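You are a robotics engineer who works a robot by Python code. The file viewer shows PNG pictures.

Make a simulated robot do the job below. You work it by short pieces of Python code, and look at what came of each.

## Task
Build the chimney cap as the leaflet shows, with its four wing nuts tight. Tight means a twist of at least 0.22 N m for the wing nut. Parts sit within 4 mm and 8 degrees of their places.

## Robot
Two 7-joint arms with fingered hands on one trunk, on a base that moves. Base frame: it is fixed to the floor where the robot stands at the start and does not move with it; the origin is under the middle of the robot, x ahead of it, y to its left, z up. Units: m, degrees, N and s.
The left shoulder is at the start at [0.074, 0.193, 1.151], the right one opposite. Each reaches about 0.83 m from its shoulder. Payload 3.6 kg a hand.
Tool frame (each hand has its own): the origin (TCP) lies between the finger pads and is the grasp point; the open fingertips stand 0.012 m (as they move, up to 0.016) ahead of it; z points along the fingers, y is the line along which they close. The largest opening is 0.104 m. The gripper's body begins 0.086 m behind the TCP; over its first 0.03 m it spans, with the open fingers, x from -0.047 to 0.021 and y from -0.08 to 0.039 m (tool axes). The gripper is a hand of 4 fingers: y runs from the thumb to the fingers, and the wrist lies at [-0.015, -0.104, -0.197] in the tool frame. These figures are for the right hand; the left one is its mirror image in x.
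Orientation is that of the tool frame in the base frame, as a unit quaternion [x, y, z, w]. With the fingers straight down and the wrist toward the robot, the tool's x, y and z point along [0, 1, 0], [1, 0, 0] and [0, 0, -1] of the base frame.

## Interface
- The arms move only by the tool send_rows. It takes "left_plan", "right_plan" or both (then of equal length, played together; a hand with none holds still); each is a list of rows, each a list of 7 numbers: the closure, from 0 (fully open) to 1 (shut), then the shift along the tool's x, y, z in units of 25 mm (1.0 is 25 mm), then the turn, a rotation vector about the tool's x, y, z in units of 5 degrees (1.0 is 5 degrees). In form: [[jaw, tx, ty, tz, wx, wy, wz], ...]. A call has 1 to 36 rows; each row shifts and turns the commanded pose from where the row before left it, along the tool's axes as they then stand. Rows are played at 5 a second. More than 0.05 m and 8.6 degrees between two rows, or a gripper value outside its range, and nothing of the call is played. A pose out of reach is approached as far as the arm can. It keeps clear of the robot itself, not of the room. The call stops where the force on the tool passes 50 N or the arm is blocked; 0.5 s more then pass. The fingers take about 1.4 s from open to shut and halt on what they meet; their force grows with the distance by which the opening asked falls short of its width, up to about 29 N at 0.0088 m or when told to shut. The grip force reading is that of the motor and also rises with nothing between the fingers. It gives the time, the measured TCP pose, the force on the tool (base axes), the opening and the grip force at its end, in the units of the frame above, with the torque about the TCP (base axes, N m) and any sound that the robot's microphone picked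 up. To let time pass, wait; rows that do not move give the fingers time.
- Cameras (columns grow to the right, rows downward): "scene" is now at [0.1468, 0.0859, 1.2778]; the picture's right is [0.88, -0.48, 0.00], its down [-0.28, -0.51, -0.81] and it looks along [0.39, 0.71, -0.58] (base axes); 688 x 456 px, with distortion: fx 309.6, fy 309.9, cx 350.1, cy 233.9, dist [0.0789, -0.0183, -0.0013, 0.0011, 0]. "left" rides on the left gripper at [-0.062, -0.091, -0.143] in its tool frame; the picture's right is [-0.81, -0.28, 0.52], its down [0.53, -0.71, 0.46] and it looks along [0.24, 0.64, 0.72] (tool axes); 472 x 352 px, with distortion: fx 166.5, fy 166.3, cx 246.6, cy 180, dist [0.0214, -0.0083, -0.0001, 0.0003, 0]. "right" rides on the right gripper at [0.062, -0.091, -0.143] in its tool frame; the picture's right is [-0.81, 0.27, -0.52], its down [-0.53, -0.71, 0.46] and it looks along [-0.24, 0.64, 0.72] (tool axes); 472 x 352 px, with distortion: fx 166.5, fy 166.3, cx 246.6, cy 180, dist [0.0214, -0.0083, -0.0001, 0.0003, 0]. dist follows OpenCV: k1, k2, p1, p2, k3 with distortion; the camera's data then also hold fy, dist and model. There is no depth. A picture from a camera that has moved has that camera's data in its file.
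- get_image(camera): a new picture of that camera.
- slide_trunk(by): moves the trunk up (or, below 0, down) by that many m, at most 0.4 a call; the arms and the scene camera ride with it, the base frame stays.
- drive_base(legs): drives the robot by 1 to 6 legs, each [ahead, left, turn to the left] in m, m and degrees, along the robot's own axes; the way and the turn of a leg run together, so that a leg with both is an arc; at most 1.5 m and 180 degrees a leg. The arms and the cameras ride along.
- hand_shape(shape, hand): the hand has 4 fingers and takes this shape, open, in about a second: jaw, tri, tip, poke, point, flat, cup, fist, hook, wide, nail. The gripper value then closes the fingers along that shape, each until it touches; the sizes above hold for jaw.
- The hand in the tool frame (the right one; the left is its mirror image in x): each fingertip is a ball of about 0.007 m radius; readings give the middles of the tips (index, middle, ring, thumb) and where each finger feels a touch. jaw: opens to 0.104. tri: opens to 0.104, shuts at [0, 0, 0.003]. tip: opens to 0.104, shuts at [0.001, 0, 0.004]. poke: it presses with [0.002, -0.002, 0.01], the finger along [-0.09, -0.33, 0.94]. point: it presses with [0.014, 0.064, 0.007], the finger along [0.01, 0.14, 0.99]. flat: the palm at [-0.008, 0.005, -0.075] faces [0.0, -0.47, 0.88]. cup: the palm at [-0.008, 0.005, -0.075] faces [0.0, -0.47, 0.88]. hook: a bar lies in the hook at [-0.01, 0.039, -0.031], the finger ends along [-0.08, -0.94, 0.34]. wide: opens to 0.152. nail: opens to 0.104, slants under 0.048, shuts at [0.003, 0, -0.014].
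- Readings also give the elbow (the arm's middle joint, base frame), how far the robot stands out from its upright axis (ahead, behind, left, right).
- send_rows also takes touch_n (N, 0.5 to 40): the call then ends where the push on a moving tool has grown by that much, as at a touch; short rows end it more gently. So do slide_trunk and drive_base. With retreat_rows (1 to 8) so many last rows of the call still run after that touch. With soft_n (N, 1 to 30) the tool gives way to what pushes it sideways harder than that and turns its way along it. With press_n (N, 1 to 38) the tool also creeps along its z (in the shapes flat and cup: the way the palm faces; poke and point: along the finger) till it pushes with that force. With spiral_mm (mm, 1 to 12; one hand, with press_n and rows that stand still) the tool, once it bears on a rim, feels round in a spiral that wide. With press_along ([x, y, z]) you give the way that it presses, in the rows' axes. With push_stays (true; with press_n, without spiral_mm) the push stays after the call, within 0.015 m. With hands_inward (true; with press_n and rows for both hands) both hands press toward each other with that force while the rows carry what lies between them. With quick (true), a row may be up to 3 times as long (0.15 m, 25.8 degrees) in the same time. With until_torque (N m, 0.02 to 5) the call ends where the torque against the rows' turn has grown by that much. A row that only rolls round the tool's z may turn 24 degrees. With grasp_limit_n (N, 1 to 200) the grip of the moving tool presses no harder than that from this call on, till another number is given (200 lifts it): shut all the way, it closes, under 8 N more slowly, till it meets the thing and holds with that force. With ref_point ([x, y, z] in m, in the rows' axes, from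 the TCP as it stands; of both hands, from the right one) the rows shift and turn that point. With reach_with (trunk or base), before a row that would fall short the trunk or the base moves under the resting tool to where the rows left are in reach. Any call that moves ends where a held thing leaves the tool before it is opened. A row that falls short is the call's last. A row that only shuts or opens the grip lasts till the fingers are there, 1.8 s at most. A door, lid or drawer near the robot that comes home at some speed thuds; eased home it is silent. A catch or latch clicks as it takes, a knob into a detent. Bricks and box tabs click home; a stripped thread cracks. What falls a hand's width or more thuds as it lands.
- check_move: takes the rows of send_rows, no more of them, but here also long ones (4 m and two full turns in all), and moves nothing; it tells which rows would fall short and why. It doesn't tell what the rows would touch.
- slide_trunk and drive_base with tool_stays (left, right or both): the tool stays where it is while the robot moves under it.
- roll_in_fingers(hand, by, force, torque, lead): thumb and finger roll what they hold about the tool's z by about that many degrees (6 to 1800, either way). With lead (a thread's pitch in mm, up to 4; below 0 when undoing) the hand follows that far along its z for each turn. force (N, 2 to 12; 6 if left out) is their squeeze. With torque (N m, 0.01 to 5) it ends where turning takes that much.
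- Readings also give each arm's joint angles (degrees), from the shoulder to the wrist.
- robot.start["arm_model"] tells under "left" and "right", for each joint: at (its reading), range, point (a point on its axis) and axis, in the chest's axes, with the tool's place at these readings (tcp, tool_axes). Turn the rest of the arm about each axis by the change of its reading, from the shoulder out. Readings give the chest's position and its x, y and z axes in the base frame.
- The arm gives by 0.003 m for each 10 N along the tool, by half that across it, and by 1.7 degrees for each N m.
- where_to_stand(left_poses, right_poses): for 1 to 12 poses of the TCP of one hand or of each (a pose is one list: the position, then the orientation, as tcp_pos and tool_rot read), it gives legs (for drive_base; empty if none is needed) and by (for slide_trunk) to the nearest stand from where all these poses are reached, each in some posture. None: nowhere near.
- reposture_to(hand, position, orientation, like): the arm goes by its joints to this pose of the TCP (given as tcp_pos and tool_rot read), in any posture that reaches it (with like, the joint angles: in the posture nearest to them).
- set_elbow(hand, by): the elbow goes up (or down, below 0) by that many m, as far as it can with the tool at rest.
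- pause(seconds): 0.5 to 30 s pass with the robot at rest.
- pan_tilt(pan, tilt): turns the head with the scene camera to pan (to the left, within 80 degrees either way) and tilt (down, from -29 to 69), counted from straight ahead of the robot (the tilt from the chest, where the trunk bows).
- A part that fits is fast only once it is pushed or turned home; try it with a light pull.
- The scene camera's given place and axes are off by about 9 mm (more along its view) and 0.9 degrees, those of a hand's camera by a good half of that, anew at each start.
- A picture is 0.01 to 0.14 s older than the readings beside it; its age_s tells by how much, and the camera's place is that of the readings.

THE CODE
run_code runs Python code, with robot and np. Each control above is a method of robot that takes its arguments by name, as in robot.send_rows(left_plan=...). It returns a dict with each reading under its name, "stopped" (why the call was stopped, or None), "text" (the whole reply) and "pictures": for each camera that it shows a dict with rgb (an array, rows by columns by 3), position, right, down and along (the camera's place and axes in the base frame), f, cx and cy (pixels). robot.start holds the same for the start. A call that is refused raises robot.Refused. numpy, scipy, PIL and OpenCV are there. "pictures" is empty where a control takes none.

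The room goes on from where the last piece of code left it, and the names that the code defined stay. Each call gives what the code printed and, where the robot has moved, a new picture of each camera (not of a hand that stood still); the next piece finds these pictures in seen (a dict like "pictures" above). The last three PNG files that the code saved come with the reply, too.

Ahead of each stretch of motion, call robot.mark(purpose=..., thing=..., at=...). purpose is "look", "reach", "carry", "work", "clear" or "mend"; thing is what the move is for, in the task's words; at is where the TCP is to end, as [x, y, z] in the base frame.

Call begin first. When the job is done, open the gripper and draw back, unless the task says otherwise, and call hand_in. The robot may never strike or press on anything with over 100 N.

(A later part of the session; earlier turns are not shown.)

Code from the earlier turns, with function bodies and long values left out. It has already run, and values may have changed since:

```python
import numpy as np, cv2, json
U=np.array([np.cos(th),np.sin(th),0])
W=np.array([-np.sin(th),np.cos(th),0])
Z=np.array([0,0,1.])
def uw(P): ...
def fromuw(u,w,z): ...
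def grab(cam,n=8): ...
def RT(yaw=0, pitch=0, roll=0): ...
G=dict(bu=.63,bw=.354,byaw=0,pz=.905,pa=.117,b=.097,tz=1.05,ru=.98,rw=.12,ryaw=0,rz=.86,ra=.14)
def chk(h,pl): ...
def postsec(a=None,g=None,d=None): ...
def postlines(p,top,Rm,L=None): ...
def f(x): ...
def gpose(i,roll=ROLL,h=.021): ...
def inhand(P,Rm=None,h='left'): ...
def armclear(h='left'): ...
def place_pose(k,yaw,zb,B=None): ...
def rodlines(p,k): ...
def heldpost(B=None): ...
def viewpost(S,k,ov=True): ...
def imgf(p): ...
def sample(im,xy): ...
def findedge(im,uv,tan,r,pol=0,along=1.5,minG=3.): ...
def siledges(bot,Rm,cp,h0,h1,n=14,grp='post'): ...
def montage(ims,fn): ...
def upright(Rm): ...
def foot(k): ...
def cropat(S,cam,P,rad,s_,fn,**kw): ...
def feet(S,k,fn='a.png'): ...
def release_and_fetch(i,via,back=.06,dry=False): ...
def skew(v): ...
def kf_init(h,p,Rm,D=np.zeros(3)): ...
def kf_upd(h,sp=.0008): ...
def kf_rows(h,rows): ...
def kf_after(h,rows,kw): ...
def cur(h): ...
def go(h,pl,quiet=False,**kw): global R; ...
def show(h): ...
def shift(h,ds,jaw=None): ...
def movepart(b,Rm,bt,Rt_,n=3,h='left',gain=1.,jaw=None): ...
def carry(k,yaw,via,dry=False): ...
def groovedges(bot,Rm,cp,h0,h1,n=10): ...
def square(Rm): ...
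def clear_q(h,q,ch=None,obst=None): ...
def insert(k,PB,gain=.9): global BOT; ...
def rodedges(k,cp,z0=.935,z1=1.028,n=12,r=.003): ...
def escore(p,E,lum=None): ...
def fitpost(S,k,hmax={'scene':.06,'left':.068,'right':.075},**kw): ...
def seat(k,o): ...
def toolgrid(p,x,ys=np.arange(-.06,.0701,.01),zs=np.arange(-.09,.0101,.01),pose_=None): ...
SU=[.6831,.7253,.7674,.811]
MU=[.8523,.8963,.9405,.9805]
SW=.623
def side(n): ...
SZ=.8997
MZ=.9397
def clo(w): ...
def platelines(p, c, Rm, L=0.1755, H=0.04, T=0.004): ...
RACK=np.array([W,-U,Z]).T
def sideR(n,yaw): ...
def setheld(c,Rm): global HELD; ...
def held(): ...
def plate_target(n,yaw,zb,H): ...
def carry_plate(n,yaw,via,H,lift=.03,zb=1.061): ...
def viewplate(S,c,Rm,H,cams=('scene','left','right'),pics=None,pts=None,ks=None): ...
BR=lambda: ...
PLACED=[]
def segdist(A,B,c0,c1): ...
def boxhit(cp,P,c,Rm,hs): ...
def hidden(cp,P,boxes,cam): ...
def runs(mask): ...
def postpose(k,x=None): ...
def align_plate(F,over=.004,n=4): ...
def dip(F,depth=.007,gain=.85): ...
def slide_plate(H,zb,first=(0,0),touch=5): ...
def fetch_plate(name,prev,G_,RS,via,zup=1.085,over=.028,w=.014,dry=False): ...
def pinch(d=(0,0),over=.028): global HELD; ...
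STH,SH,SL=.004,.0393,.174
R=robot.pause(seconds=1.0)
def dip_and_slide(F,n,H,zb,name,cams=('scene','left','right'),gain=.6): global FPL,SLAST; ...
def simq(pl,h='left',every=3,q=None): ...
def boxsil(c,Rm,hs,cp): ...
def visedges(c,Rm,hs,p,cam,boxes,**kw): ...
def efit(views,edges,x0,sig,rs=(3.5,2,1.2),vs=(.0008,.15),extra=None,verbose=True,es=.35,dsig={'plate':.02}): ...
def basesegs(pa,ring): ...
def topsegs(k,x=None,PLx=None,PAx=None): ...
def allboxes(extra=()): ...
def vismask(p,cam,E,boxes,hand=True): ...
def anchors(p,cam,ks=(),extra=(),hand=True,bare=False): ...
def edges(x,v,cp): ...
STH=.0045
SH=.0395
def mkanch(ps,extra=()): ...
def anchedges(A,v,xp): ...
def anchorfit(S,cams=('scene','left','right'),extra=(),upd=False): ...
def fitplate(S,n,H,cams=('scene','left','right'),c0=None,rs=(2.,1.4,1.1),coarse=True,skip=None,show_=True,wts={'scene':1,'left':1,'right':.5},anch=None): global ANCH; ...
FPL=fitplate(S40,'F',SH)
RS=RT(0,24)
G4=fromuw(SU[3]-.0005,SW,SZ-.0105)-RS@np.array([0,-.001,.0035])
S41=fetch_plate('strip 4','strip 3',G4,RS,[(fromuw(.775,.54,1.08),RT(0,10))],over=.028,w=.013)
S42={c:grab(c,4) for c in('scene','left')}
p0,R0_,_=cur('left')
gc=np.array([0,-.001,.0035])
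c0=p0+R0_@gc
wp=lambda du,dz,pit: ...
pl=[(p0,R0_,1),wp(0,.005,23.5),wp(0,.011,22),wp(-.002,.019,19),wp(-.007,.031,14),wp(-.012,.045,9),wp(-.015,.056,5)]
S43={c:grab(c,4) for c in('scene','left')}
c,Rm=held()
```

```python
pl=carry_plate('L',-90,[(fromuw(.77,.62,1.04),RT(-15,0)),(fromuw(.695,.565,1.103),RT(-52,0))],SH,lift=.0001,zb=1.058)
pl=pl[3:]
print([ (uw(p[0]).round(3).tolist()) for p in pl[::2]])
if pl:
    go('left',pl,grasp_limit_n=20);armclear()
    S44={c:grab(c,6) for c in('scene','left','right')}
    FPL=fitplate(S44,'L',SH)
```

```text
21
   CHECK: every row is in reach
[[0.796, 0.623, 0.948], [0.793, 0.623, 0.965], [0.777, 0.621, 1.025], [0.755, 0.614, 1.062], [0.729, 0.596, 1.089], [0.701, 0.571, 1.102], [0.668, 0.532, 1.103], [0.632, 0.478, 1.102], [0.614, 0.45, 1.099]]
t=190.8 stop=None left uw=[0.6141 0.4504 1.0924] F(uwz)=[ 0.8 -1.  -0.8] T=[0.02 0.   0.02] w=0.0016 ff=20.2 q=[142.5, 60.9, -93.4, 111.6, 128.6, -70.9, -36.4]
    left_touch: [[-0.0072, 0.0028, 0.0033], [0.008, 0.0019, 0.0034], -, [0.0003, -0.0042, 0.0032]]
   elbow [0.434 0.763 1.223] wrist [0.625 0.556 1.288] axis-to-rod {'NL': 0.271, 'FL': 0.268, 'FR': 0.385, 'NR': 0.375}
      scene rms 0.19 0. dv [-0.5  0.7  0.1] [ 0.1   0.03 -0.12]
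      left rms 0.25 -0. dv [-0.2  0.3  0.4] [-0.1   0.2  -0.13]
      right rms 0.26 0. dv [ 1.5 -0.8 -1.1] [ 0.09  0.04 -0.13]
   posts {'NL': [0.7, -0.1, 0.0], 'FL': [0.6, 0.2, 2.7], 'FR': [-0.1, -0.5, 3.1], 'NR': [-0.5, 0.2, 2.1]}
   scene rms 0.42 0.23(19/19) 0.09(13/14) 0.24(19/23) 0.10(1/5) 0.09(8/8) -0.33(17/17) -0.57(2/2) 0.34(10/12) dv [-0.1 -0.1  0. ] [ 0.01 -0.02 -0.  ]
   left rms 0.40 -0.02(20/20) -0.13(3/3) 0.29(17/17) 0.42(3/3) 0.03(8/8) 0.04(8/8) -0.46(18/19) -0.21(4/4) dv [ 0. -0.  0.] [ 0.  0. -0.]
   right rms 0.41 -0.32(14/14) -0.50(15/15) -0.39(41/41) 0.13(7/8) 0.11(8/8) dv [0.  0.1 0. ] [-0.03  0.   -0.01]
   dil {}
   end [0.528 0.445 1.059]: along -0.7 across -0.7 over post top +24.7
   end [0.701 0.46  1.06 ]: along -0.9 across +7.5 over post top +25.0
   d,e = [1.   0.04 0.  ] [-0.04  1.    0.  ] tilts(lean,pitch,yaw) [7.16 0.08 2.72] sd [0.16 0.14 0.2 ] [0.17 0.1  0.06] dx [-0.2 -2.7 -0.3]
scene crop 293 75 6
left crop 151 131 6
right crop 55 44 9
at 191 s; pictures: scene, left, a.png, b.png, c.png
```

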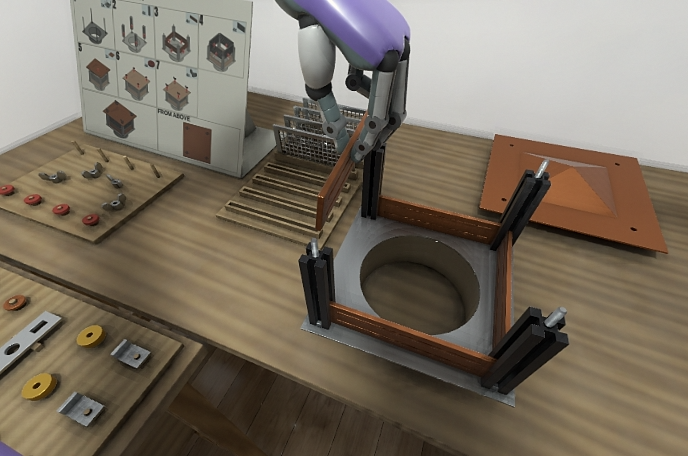

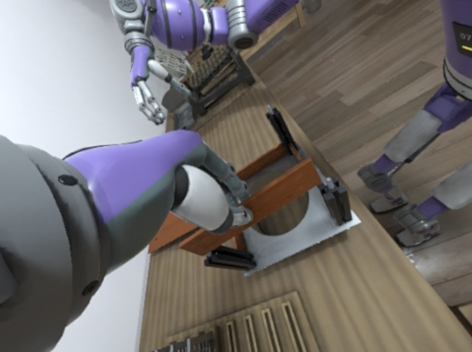

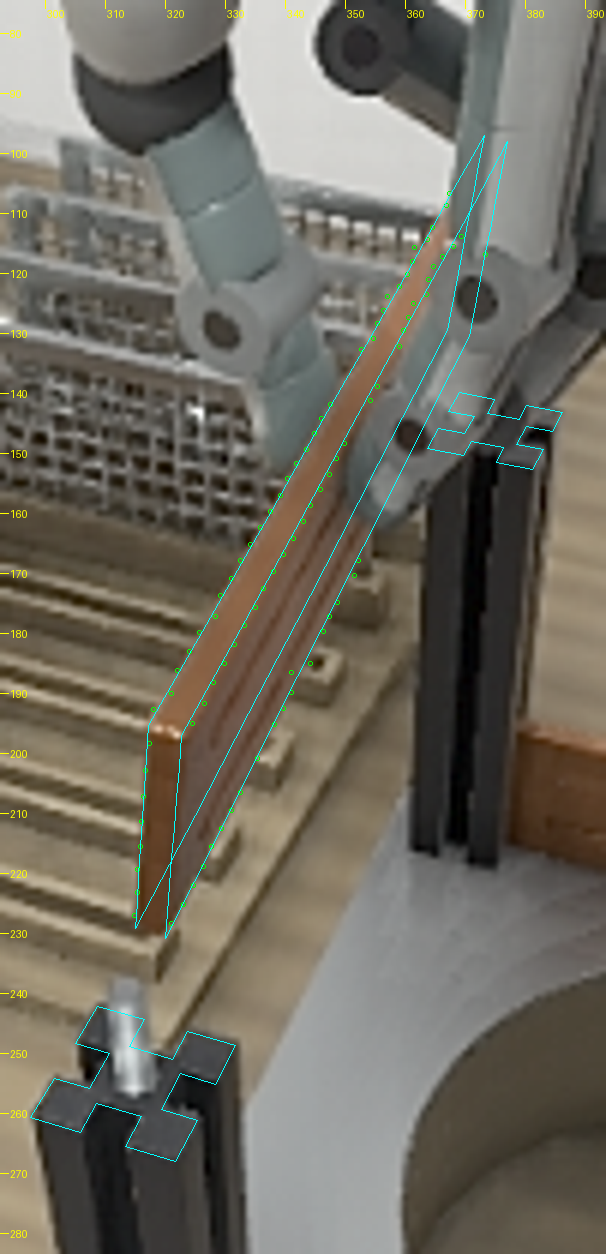

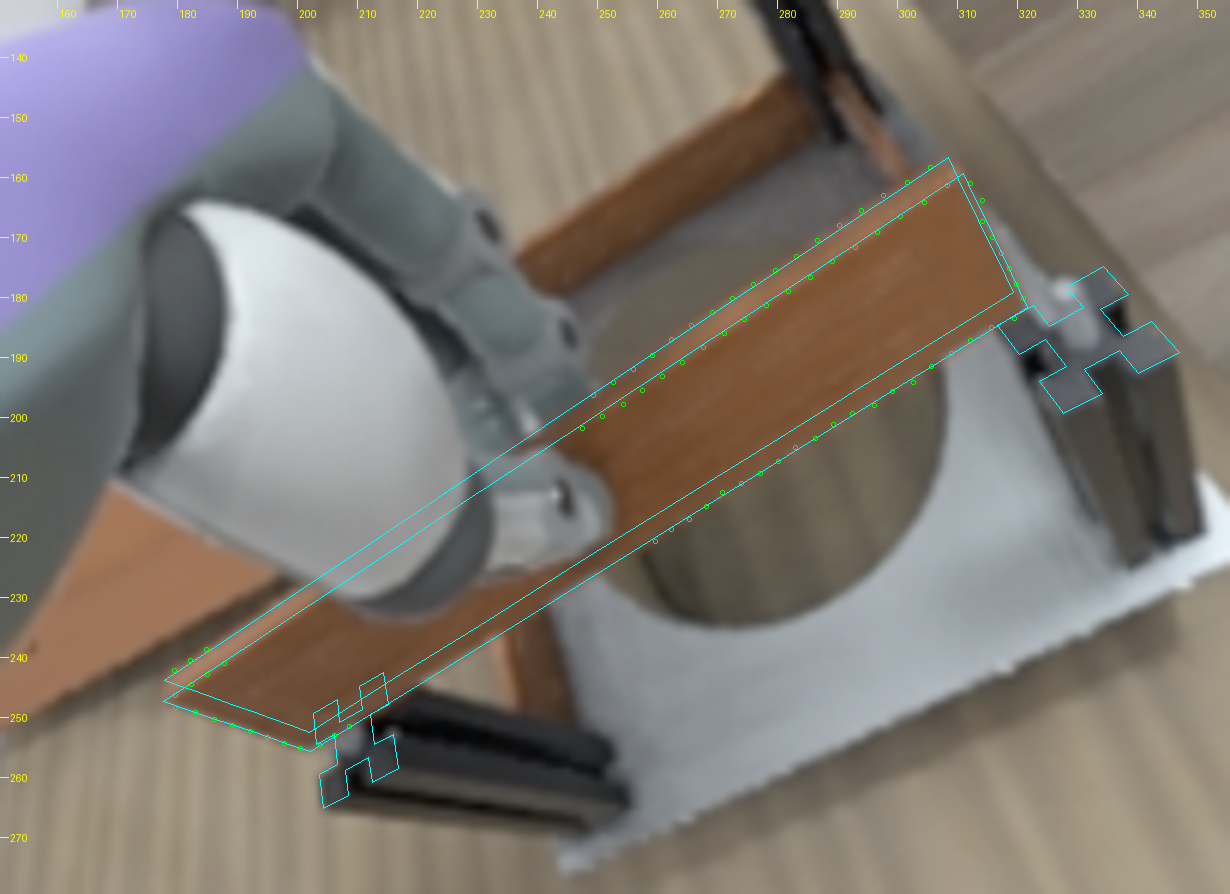

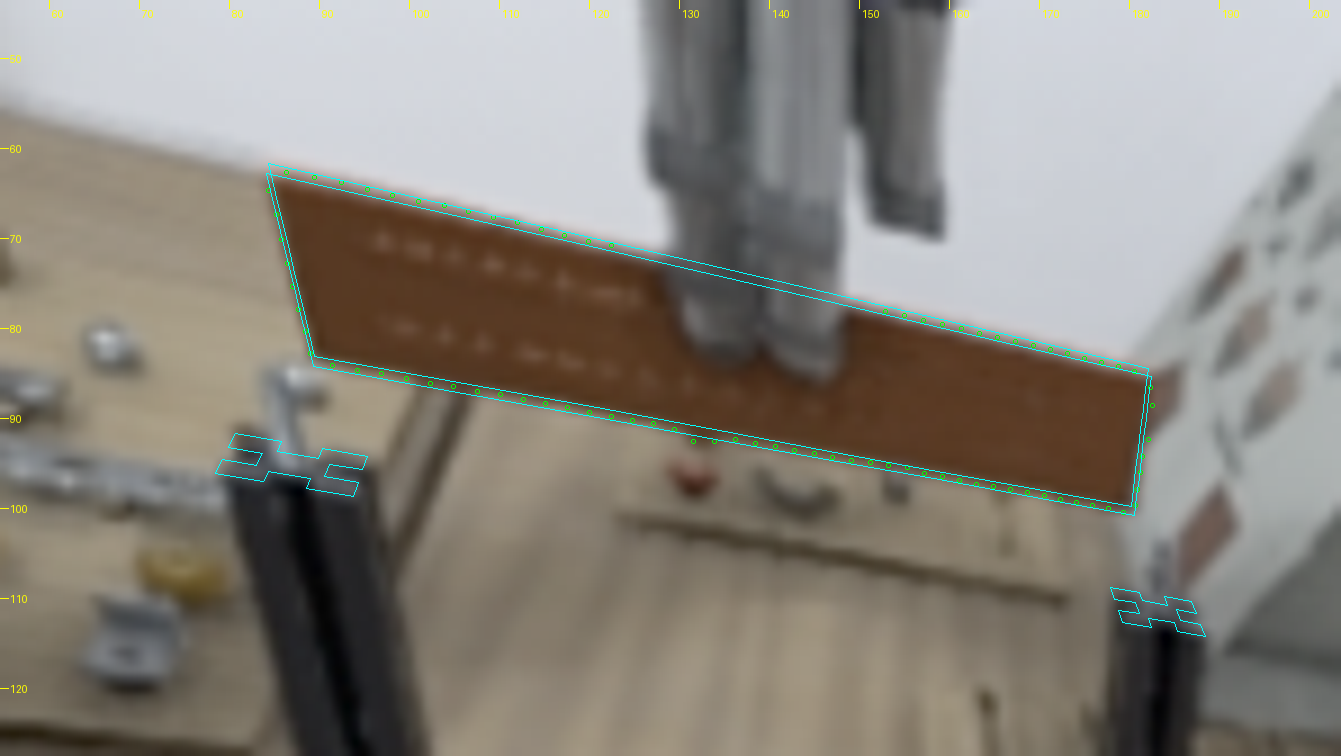

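```python
align_plate(FPL)
S45={c:grab(c,6) for c in('scene','left','right')}
FPL=fitplate(S45,'L',SH)
```

```text
t=192.0 stop=None left uw=[0.614  0.4485 1.0705] F(uwz)=[-0.2  0.1 -0.8] T=[-0.03 -0.01  0.01] w=0.0016 ff=19.9 q=[136.4, 65.1, -92.2, 112.9, 131.4, -65.9, -44.9]
    left_touch: [[-0.0081, 0.0015, 0.0026], [0.0078, 0.0021, 0.0031], -, [0.0001, -0.0032, 0.0031]]
      scene rms 0.15 0. dv [-0.5  0.4  0.1] [ 0.07  0.02 -0.16]
      left rms 0.22 -0. dv [-0.1 -0.1  0.9] [-0.02  0.02 -0.16]
      right rms 0.26 0. dv [ 1.4 -0.5 -0.8] [ 0.07  0.05 -0.06]
   posts {'NL': [0.8, 0.0, 0.3], 'FL': [0.8, 0.3, 2.4], 'FR': [-0.1, -0.4, 2.7], 'NR': [-0.6, 0.2, 1.8]}
   scene rms 0.42 0.20(18/18) 0.12(9/12) 0.11(22/22) 0.20(5/5) -0.28(29/32) dv [ 0.1 -0.   0. ] [0.   0.01 0.  ]
   left rms 0.43 -0.17(21/21) -0.05(5/5) 0.41(19/19) 0.98(4/4) 0.10(7/8) 0.04(7/8) -0.34(18/18) 0.04(5/5) dv [0.1 0.1 0. ] [-0.01  0.01 -0.  ]
   right rms 0.58 -0.16(13/13) -0.19(16/16) -0.68(32/41) 0.03(8/8) -0.03(8/8) dv [ 0.  -0.1 -0. ] [ 0.1  -0.    0.01]
   dil {}
   end [0.529 0.446 1.037]: along +0.3 across -0.1 over post top +2.2
   end [0.703 0.454 1.039]: along +0.2 across +1.0 over post top +4.2
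   d,e = [1.   0.04 0.  ] [-0.04  1.    0.  ] tilts(lean,pitch,yaw) [ 0.48 -0.67  0.36] sd [0.18 0.15 0.21] [0.17 0.1  0.07] dx [0.9 2.9 0.3]
scene crop 291 93 6
left crop 152 132 6
right crop 60 57 9
at 192 s; pictures: scene, left, a.png, b.png, c.png
```

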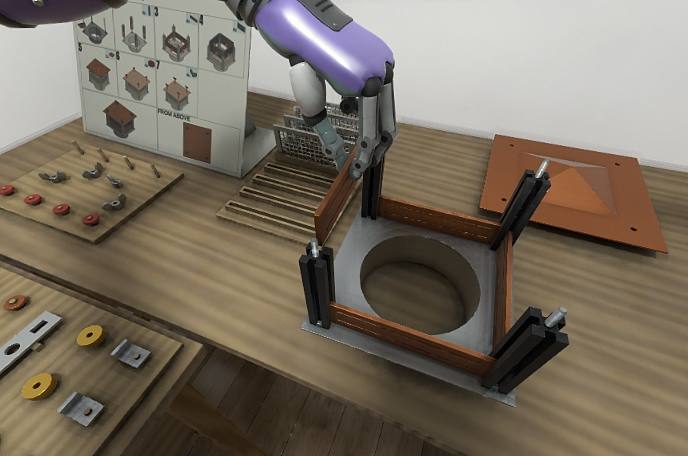

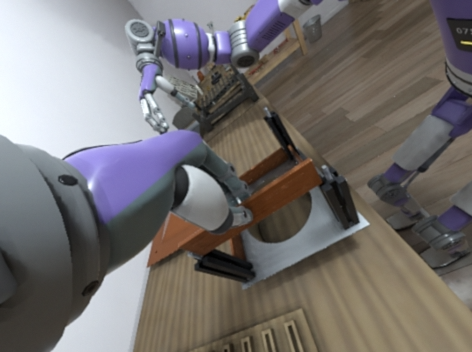

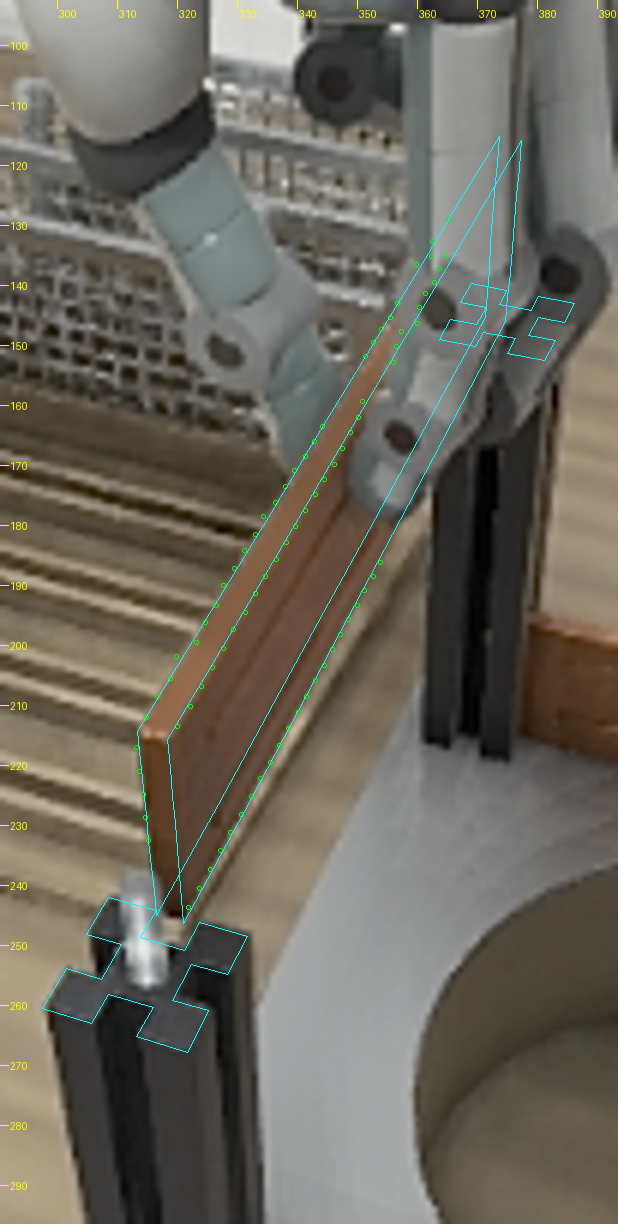

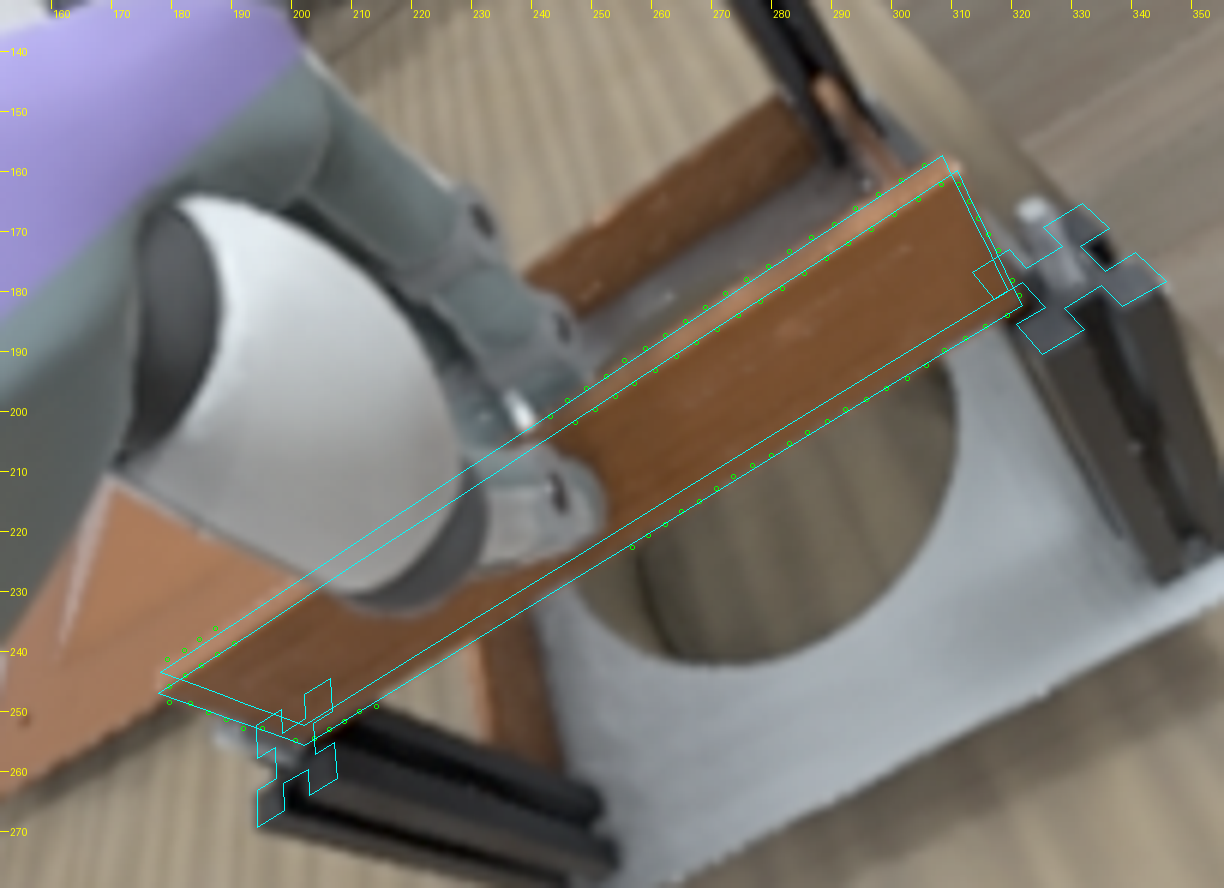

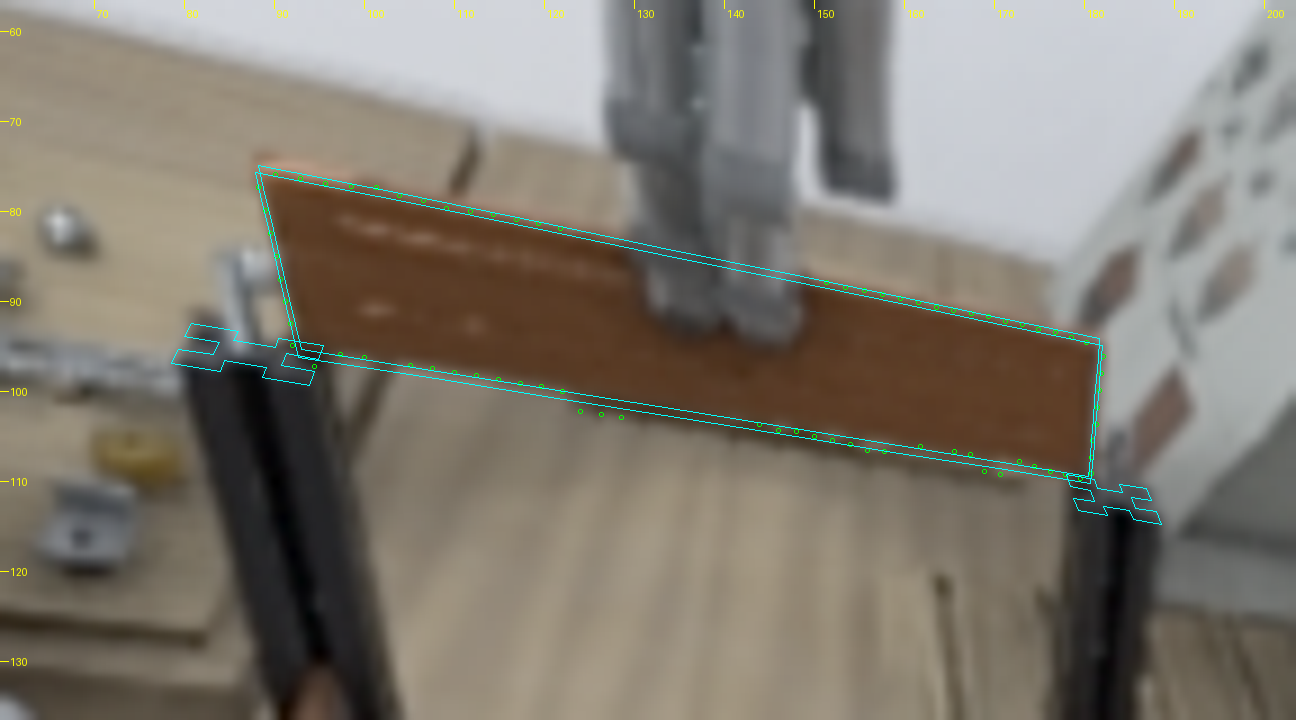

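```python
ok=dip_and_slide(FPL,'L',SH,G['pz'],'strip 4');print(ok)
```

```text
t=193.6 stop=None left uw=[0.6136 0.4503 1.0598] F(uwz)=[-0.2  0.1 -0.8] T=[-0.01 -0.03  0.06] w=0.0017 ff=20.0 q=[135.6, 65.3, -93.8, 112.9, 131.5, -64.9, -46.7]
    left_touch: [[-0.0095, 0.0022, 0.0035], [0.0085, 0.0021, 0.0044], -, [-0.0001, -0.0047, 0.0032]]
      scene rms 0.16 0. dv [-0.5  0.4  0.2] [ 0.07  0.03 -0.1 ]
      left rms 0.23 -0. dv [-0.2  0.4  0.7] [-0.11  0.01 -0.11]
      right rms 0.29 0. dv [ 1.6 -0.7 -1.1] [ 0.07  0.05 -0.08]
   posts {'NL': [0.8, 0.1, 0.3], 'FL': [0.7, 0.2, 2.0], 'FR': [-0.1, -0.5, 2.6], 'NR': [-0.5, 0.2, 2.2]}
   scene rms 0.43 0.09(18/18) 0.13(7/11) 0.06(19/20) 0.18(3/3) -0.14(29/31) dv [-0. -0.  0.] [ 0.01 -0.01  0.  ]
   left rms 0.41 -0.35(20/20) 0.01(5/5) 0.41(19/19) 0.61(4/4) -0.16(4/7) 0.16(6/7) -0.35(18/18) -0.02(5/5) dv [0. 0. 0.] [-0.  0.  0.]
   right rms 0.57 -0.79(13/13) -0.65(16/16) -0.47(39/40) 0.04(7/7) -0.05(7/7) dv [-0.  0. -0.] [-0.01 -0.01 -0.01]
   dil {}
   end [0.528 0.447 1.027]: along -0.1 across +0.5 over post top -7.5
   end [0.702 0.453 1.028]: along -0.1 across +0.5 over post top -7.0
   d,e = [1.   0.04 0.  ] [-0.04  1.    0.  ] tilts(lean,pitch,yaw) [-0.01 -0.15 -0.  ] sd [0.21 0.14 0.17] [0.17 0.1  0.07] dx [ 0.2 -1.4  0.3]
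t=199.1 stop=stopped in row 12 (left hand): the force on the tool changed by as much as was asked; the commanded pose now lies on the row's line, as far along as the tool got left uw=[0.6134 0.4508 0.948 ] F(uwz)=[-0.5  0.6  0.5] T=[-0.01  0.03 -0.01] w=0.0009 ff=20.1 q=[121.9, 66.3, -98.7, 115.1, 123.3, -53.1, -54.5]
    left_touch: [[-0.0106, 0.0025, 0.0031], [0.0083, 0.0018, 0.0031], -, [-0.0002, -0.0037, 0.0038]]
   elbow [0.422 0.777 1.16 ] wrist [0.63  0.578 1.129] axis-to-rod {'NL': 0.187, 'FL': 0.165, 'FR': 0.334, 'NR': 0.346}
   lower edge over its seat mm 0.2
left crop 153 131 6
right crop 75 113 11
True
at 199 s; pictures: scene, left, a.png, b.png
```

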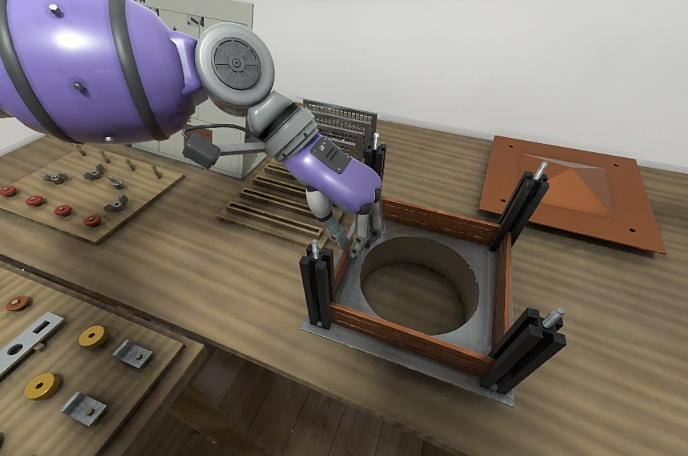

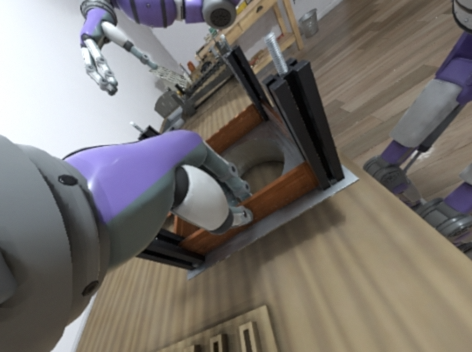

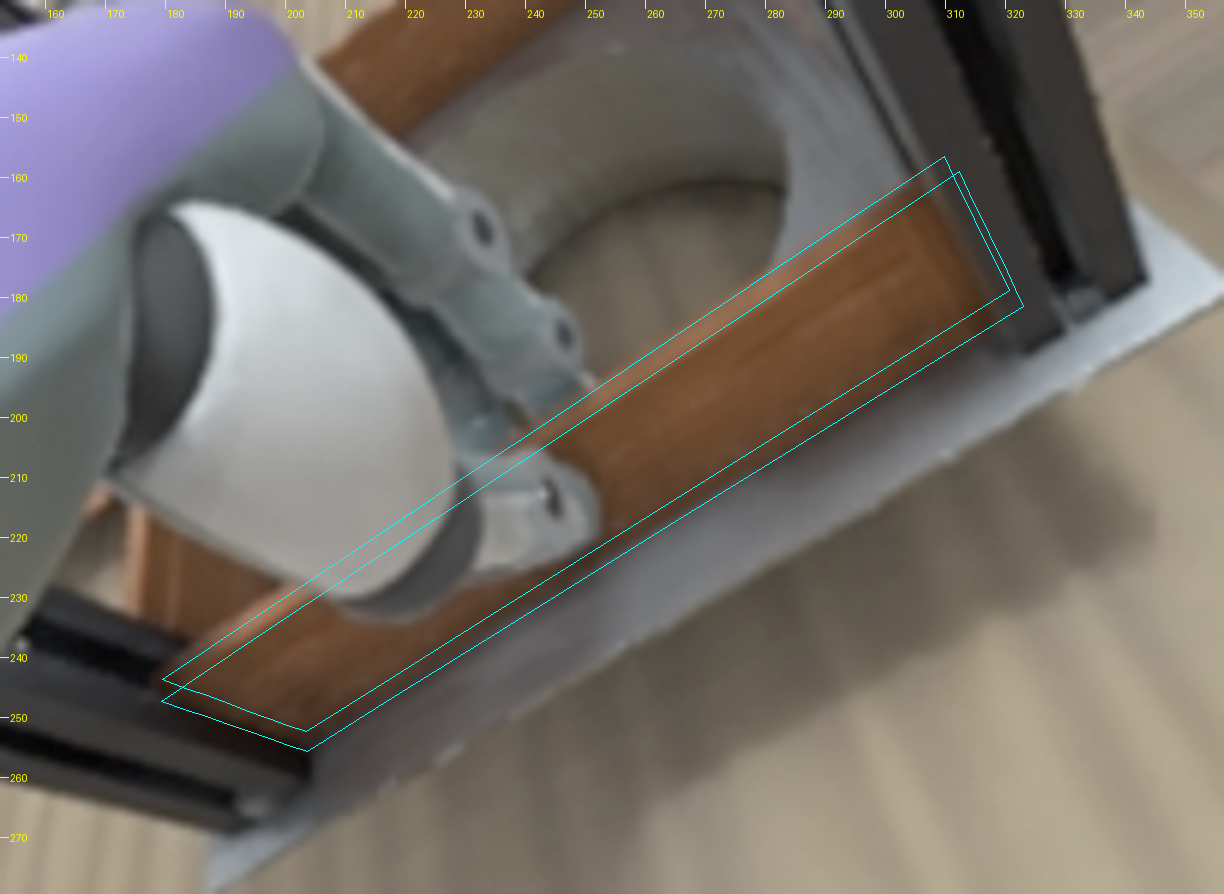

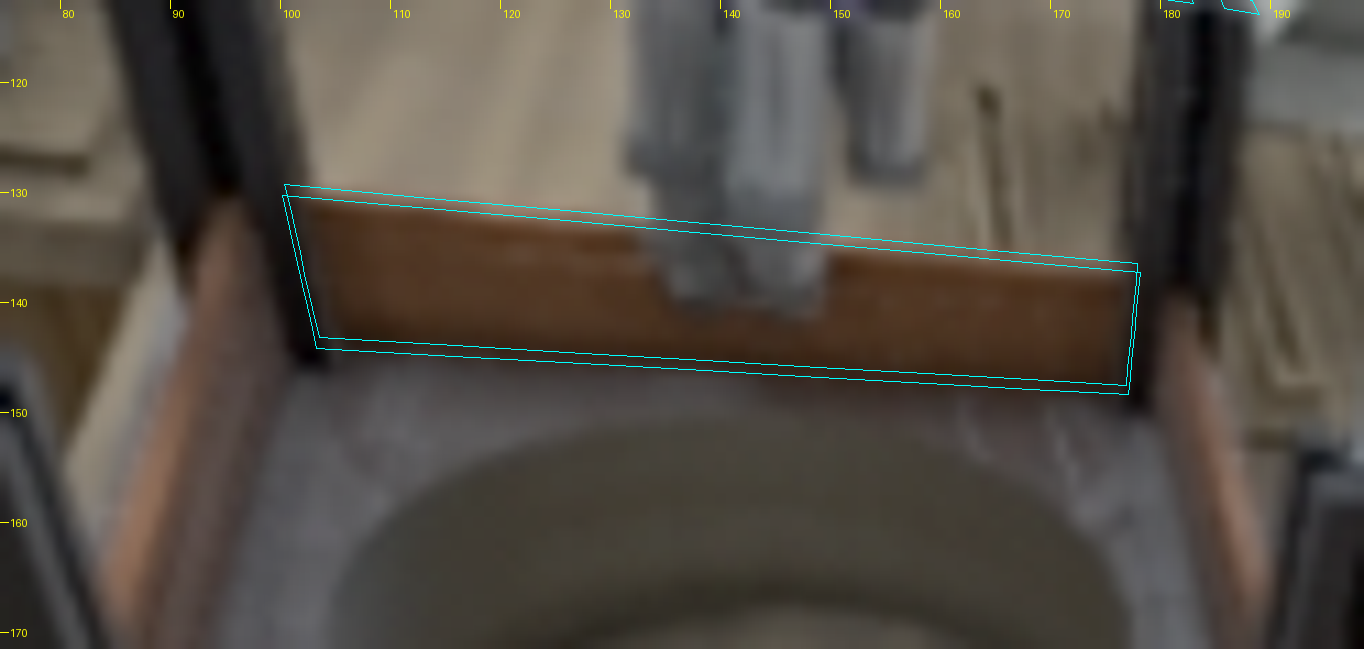

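```python
PLACED.append((side('L')+Z*(G['pz']+SH/2),FPL['Rt'],np.array([SL/2,STH/2+.001,SH/2])))
MH=.080
print(RACK[:2] if isinstance(RACK,list) else RACK)
RS=RT(0,3)
GM=fromuw(MU[0],SW,MZ-.0075)-RS@gc
S46=fetch_plate('mesh panel 1','strip 4',GM,RS,[(fromuw(.72,.55,1.09),RT(-45,2)),(fromuw(.82,.61,1.055),RT(-10,3))],over=.026,w=.013)
if S46:
    viewplate(S46,fromuw(MU[0],SW,MZ),np.array([W,-U,Z]).T,MH,cams=('scene','left'))
```

```text
[[-0.314  -0.9494  0.    ]
 [ 0.9494 -0.314   0.    ]
 [ 0.     -0.      1.    ]]
21
   CHECK: every row is in reach
t=205.0 stop=None left uw=[0.8517 0.6217 0.9614] F(uwz)=[ 0.3  0.4 -0.1] T=[0.01 0.01 0.02] w=0.0146 ff=0.1 q=[131.3, 54.7, -108.7, 82.7, 74.8, -47.9, 37.7]
   elbow [0.47  0.742 1.186] wrist [0.737 0.637 1.151] axis-to-rod {'NL': 0.256, 'FL': 0.209, 'FR': 0.386, 'NR': 0.374}
[[-0.0092, 0.0137, 0.0031], [0.0083, 0.0145, 0.0044], [0.0253, -0.0072, -0.0539], [-0.0003, -0.0146, 0.0034]] err [-1.4 -1.3 -0.3]
scene crop 249 106 10
left crop 171 153 7
at 205 s; pictures: scene, left, a.png, b.png
```

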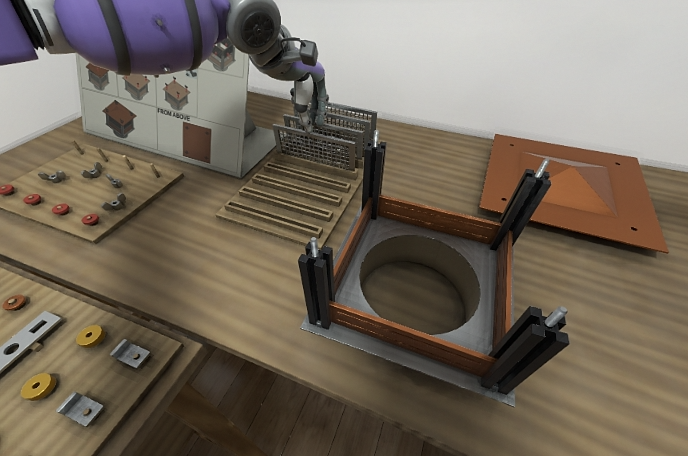

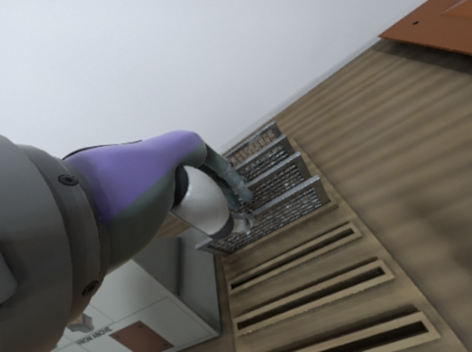

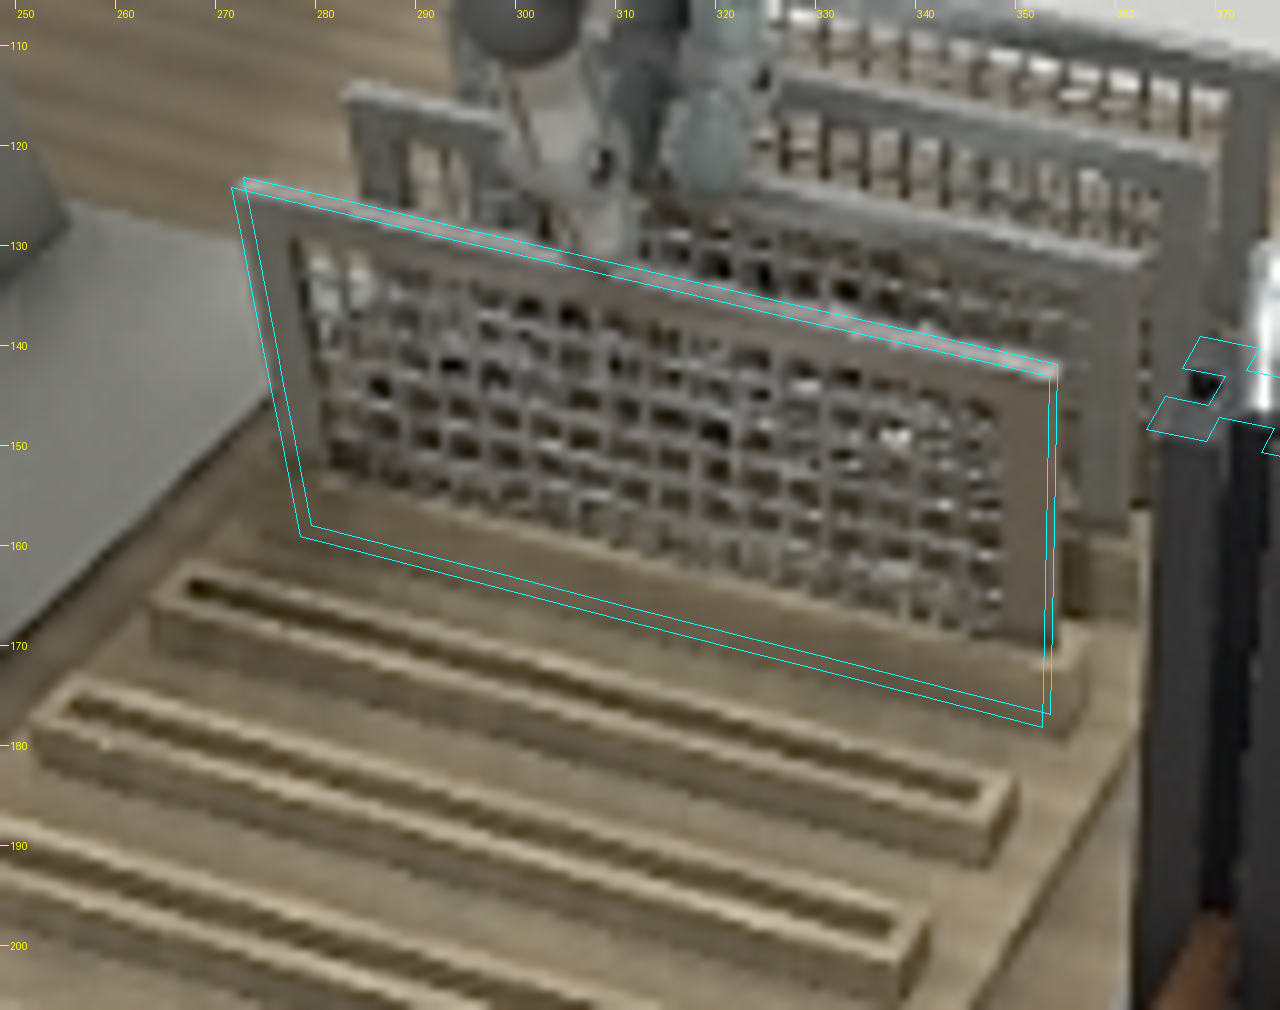

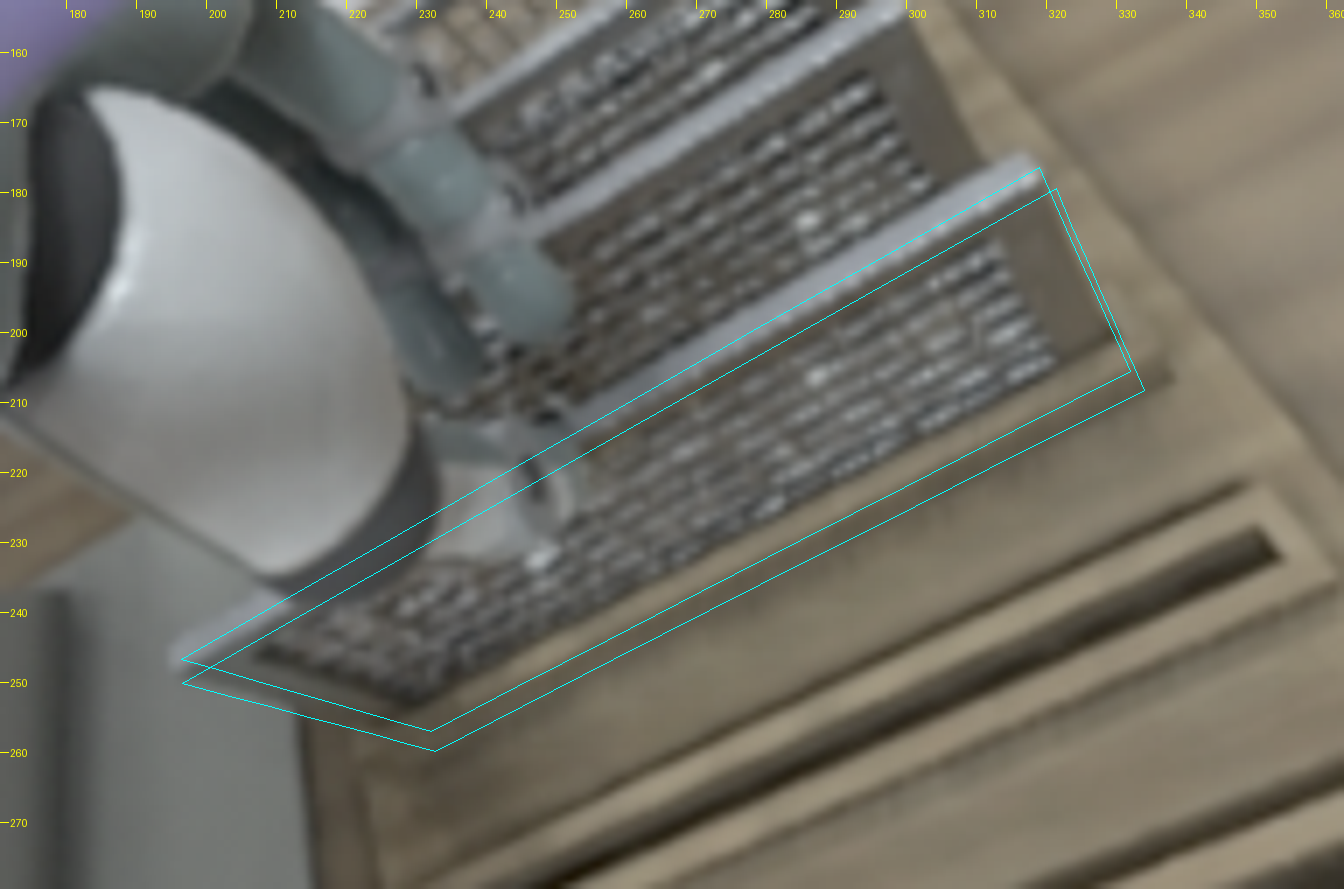

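```python
ok=pinch((.002,.0005),over=.027);print(ok,R['left_fingertips'])
HELD=(np.array([0.0008,-.0003,-.004]),np.diag([1.,-1,-1]))
S47={c:grab(c,4) for c in('scene','left')}
c,Rm=held();viewplate(S47,c,Rm,MH,cams=('scene','left'))
```

```text
t=206.6 stop=None left uw=[0.8555 0.6215 0.9352] F(uwz)=[ 0.7  0.1 -0.9] T=[-0.02 -0.02  0.01] w=0.0146 ff=0.2 q=[128.0, 54.0, -108.8, 81.3, 72.9, -45.0, 38.8]
t=207.7 stop=None left uw=[0.856  0.6231 0.9331] F(uwz)=[-0.4  0.3  0.3] T=[-0.04  0.   -0.01] w=0.0024 ff=20.2 q=[128.0, 54.0, -108.8, 81.3, 72.8, -45.0, 38.8]
    left_mean force: [0.1, 0.02, 0.83]
    left_touch: [[-0.008, 0.0014, 0.0035], [0.0089, 0.0009, 0.0036], -, [0.0003, -0.0038, 0.0031]]
True [[-0.0081, 0.0056, 0.004], [0.0085, 0.0059, 0.0029], [0.0247, -0.0064, -0.0581], [0.0002, -0.0087, 0.0026]]
scene crop 250 107 10
left crop 153 140 6
at 208 s; pictures: scene, left, a.png, b.png
```

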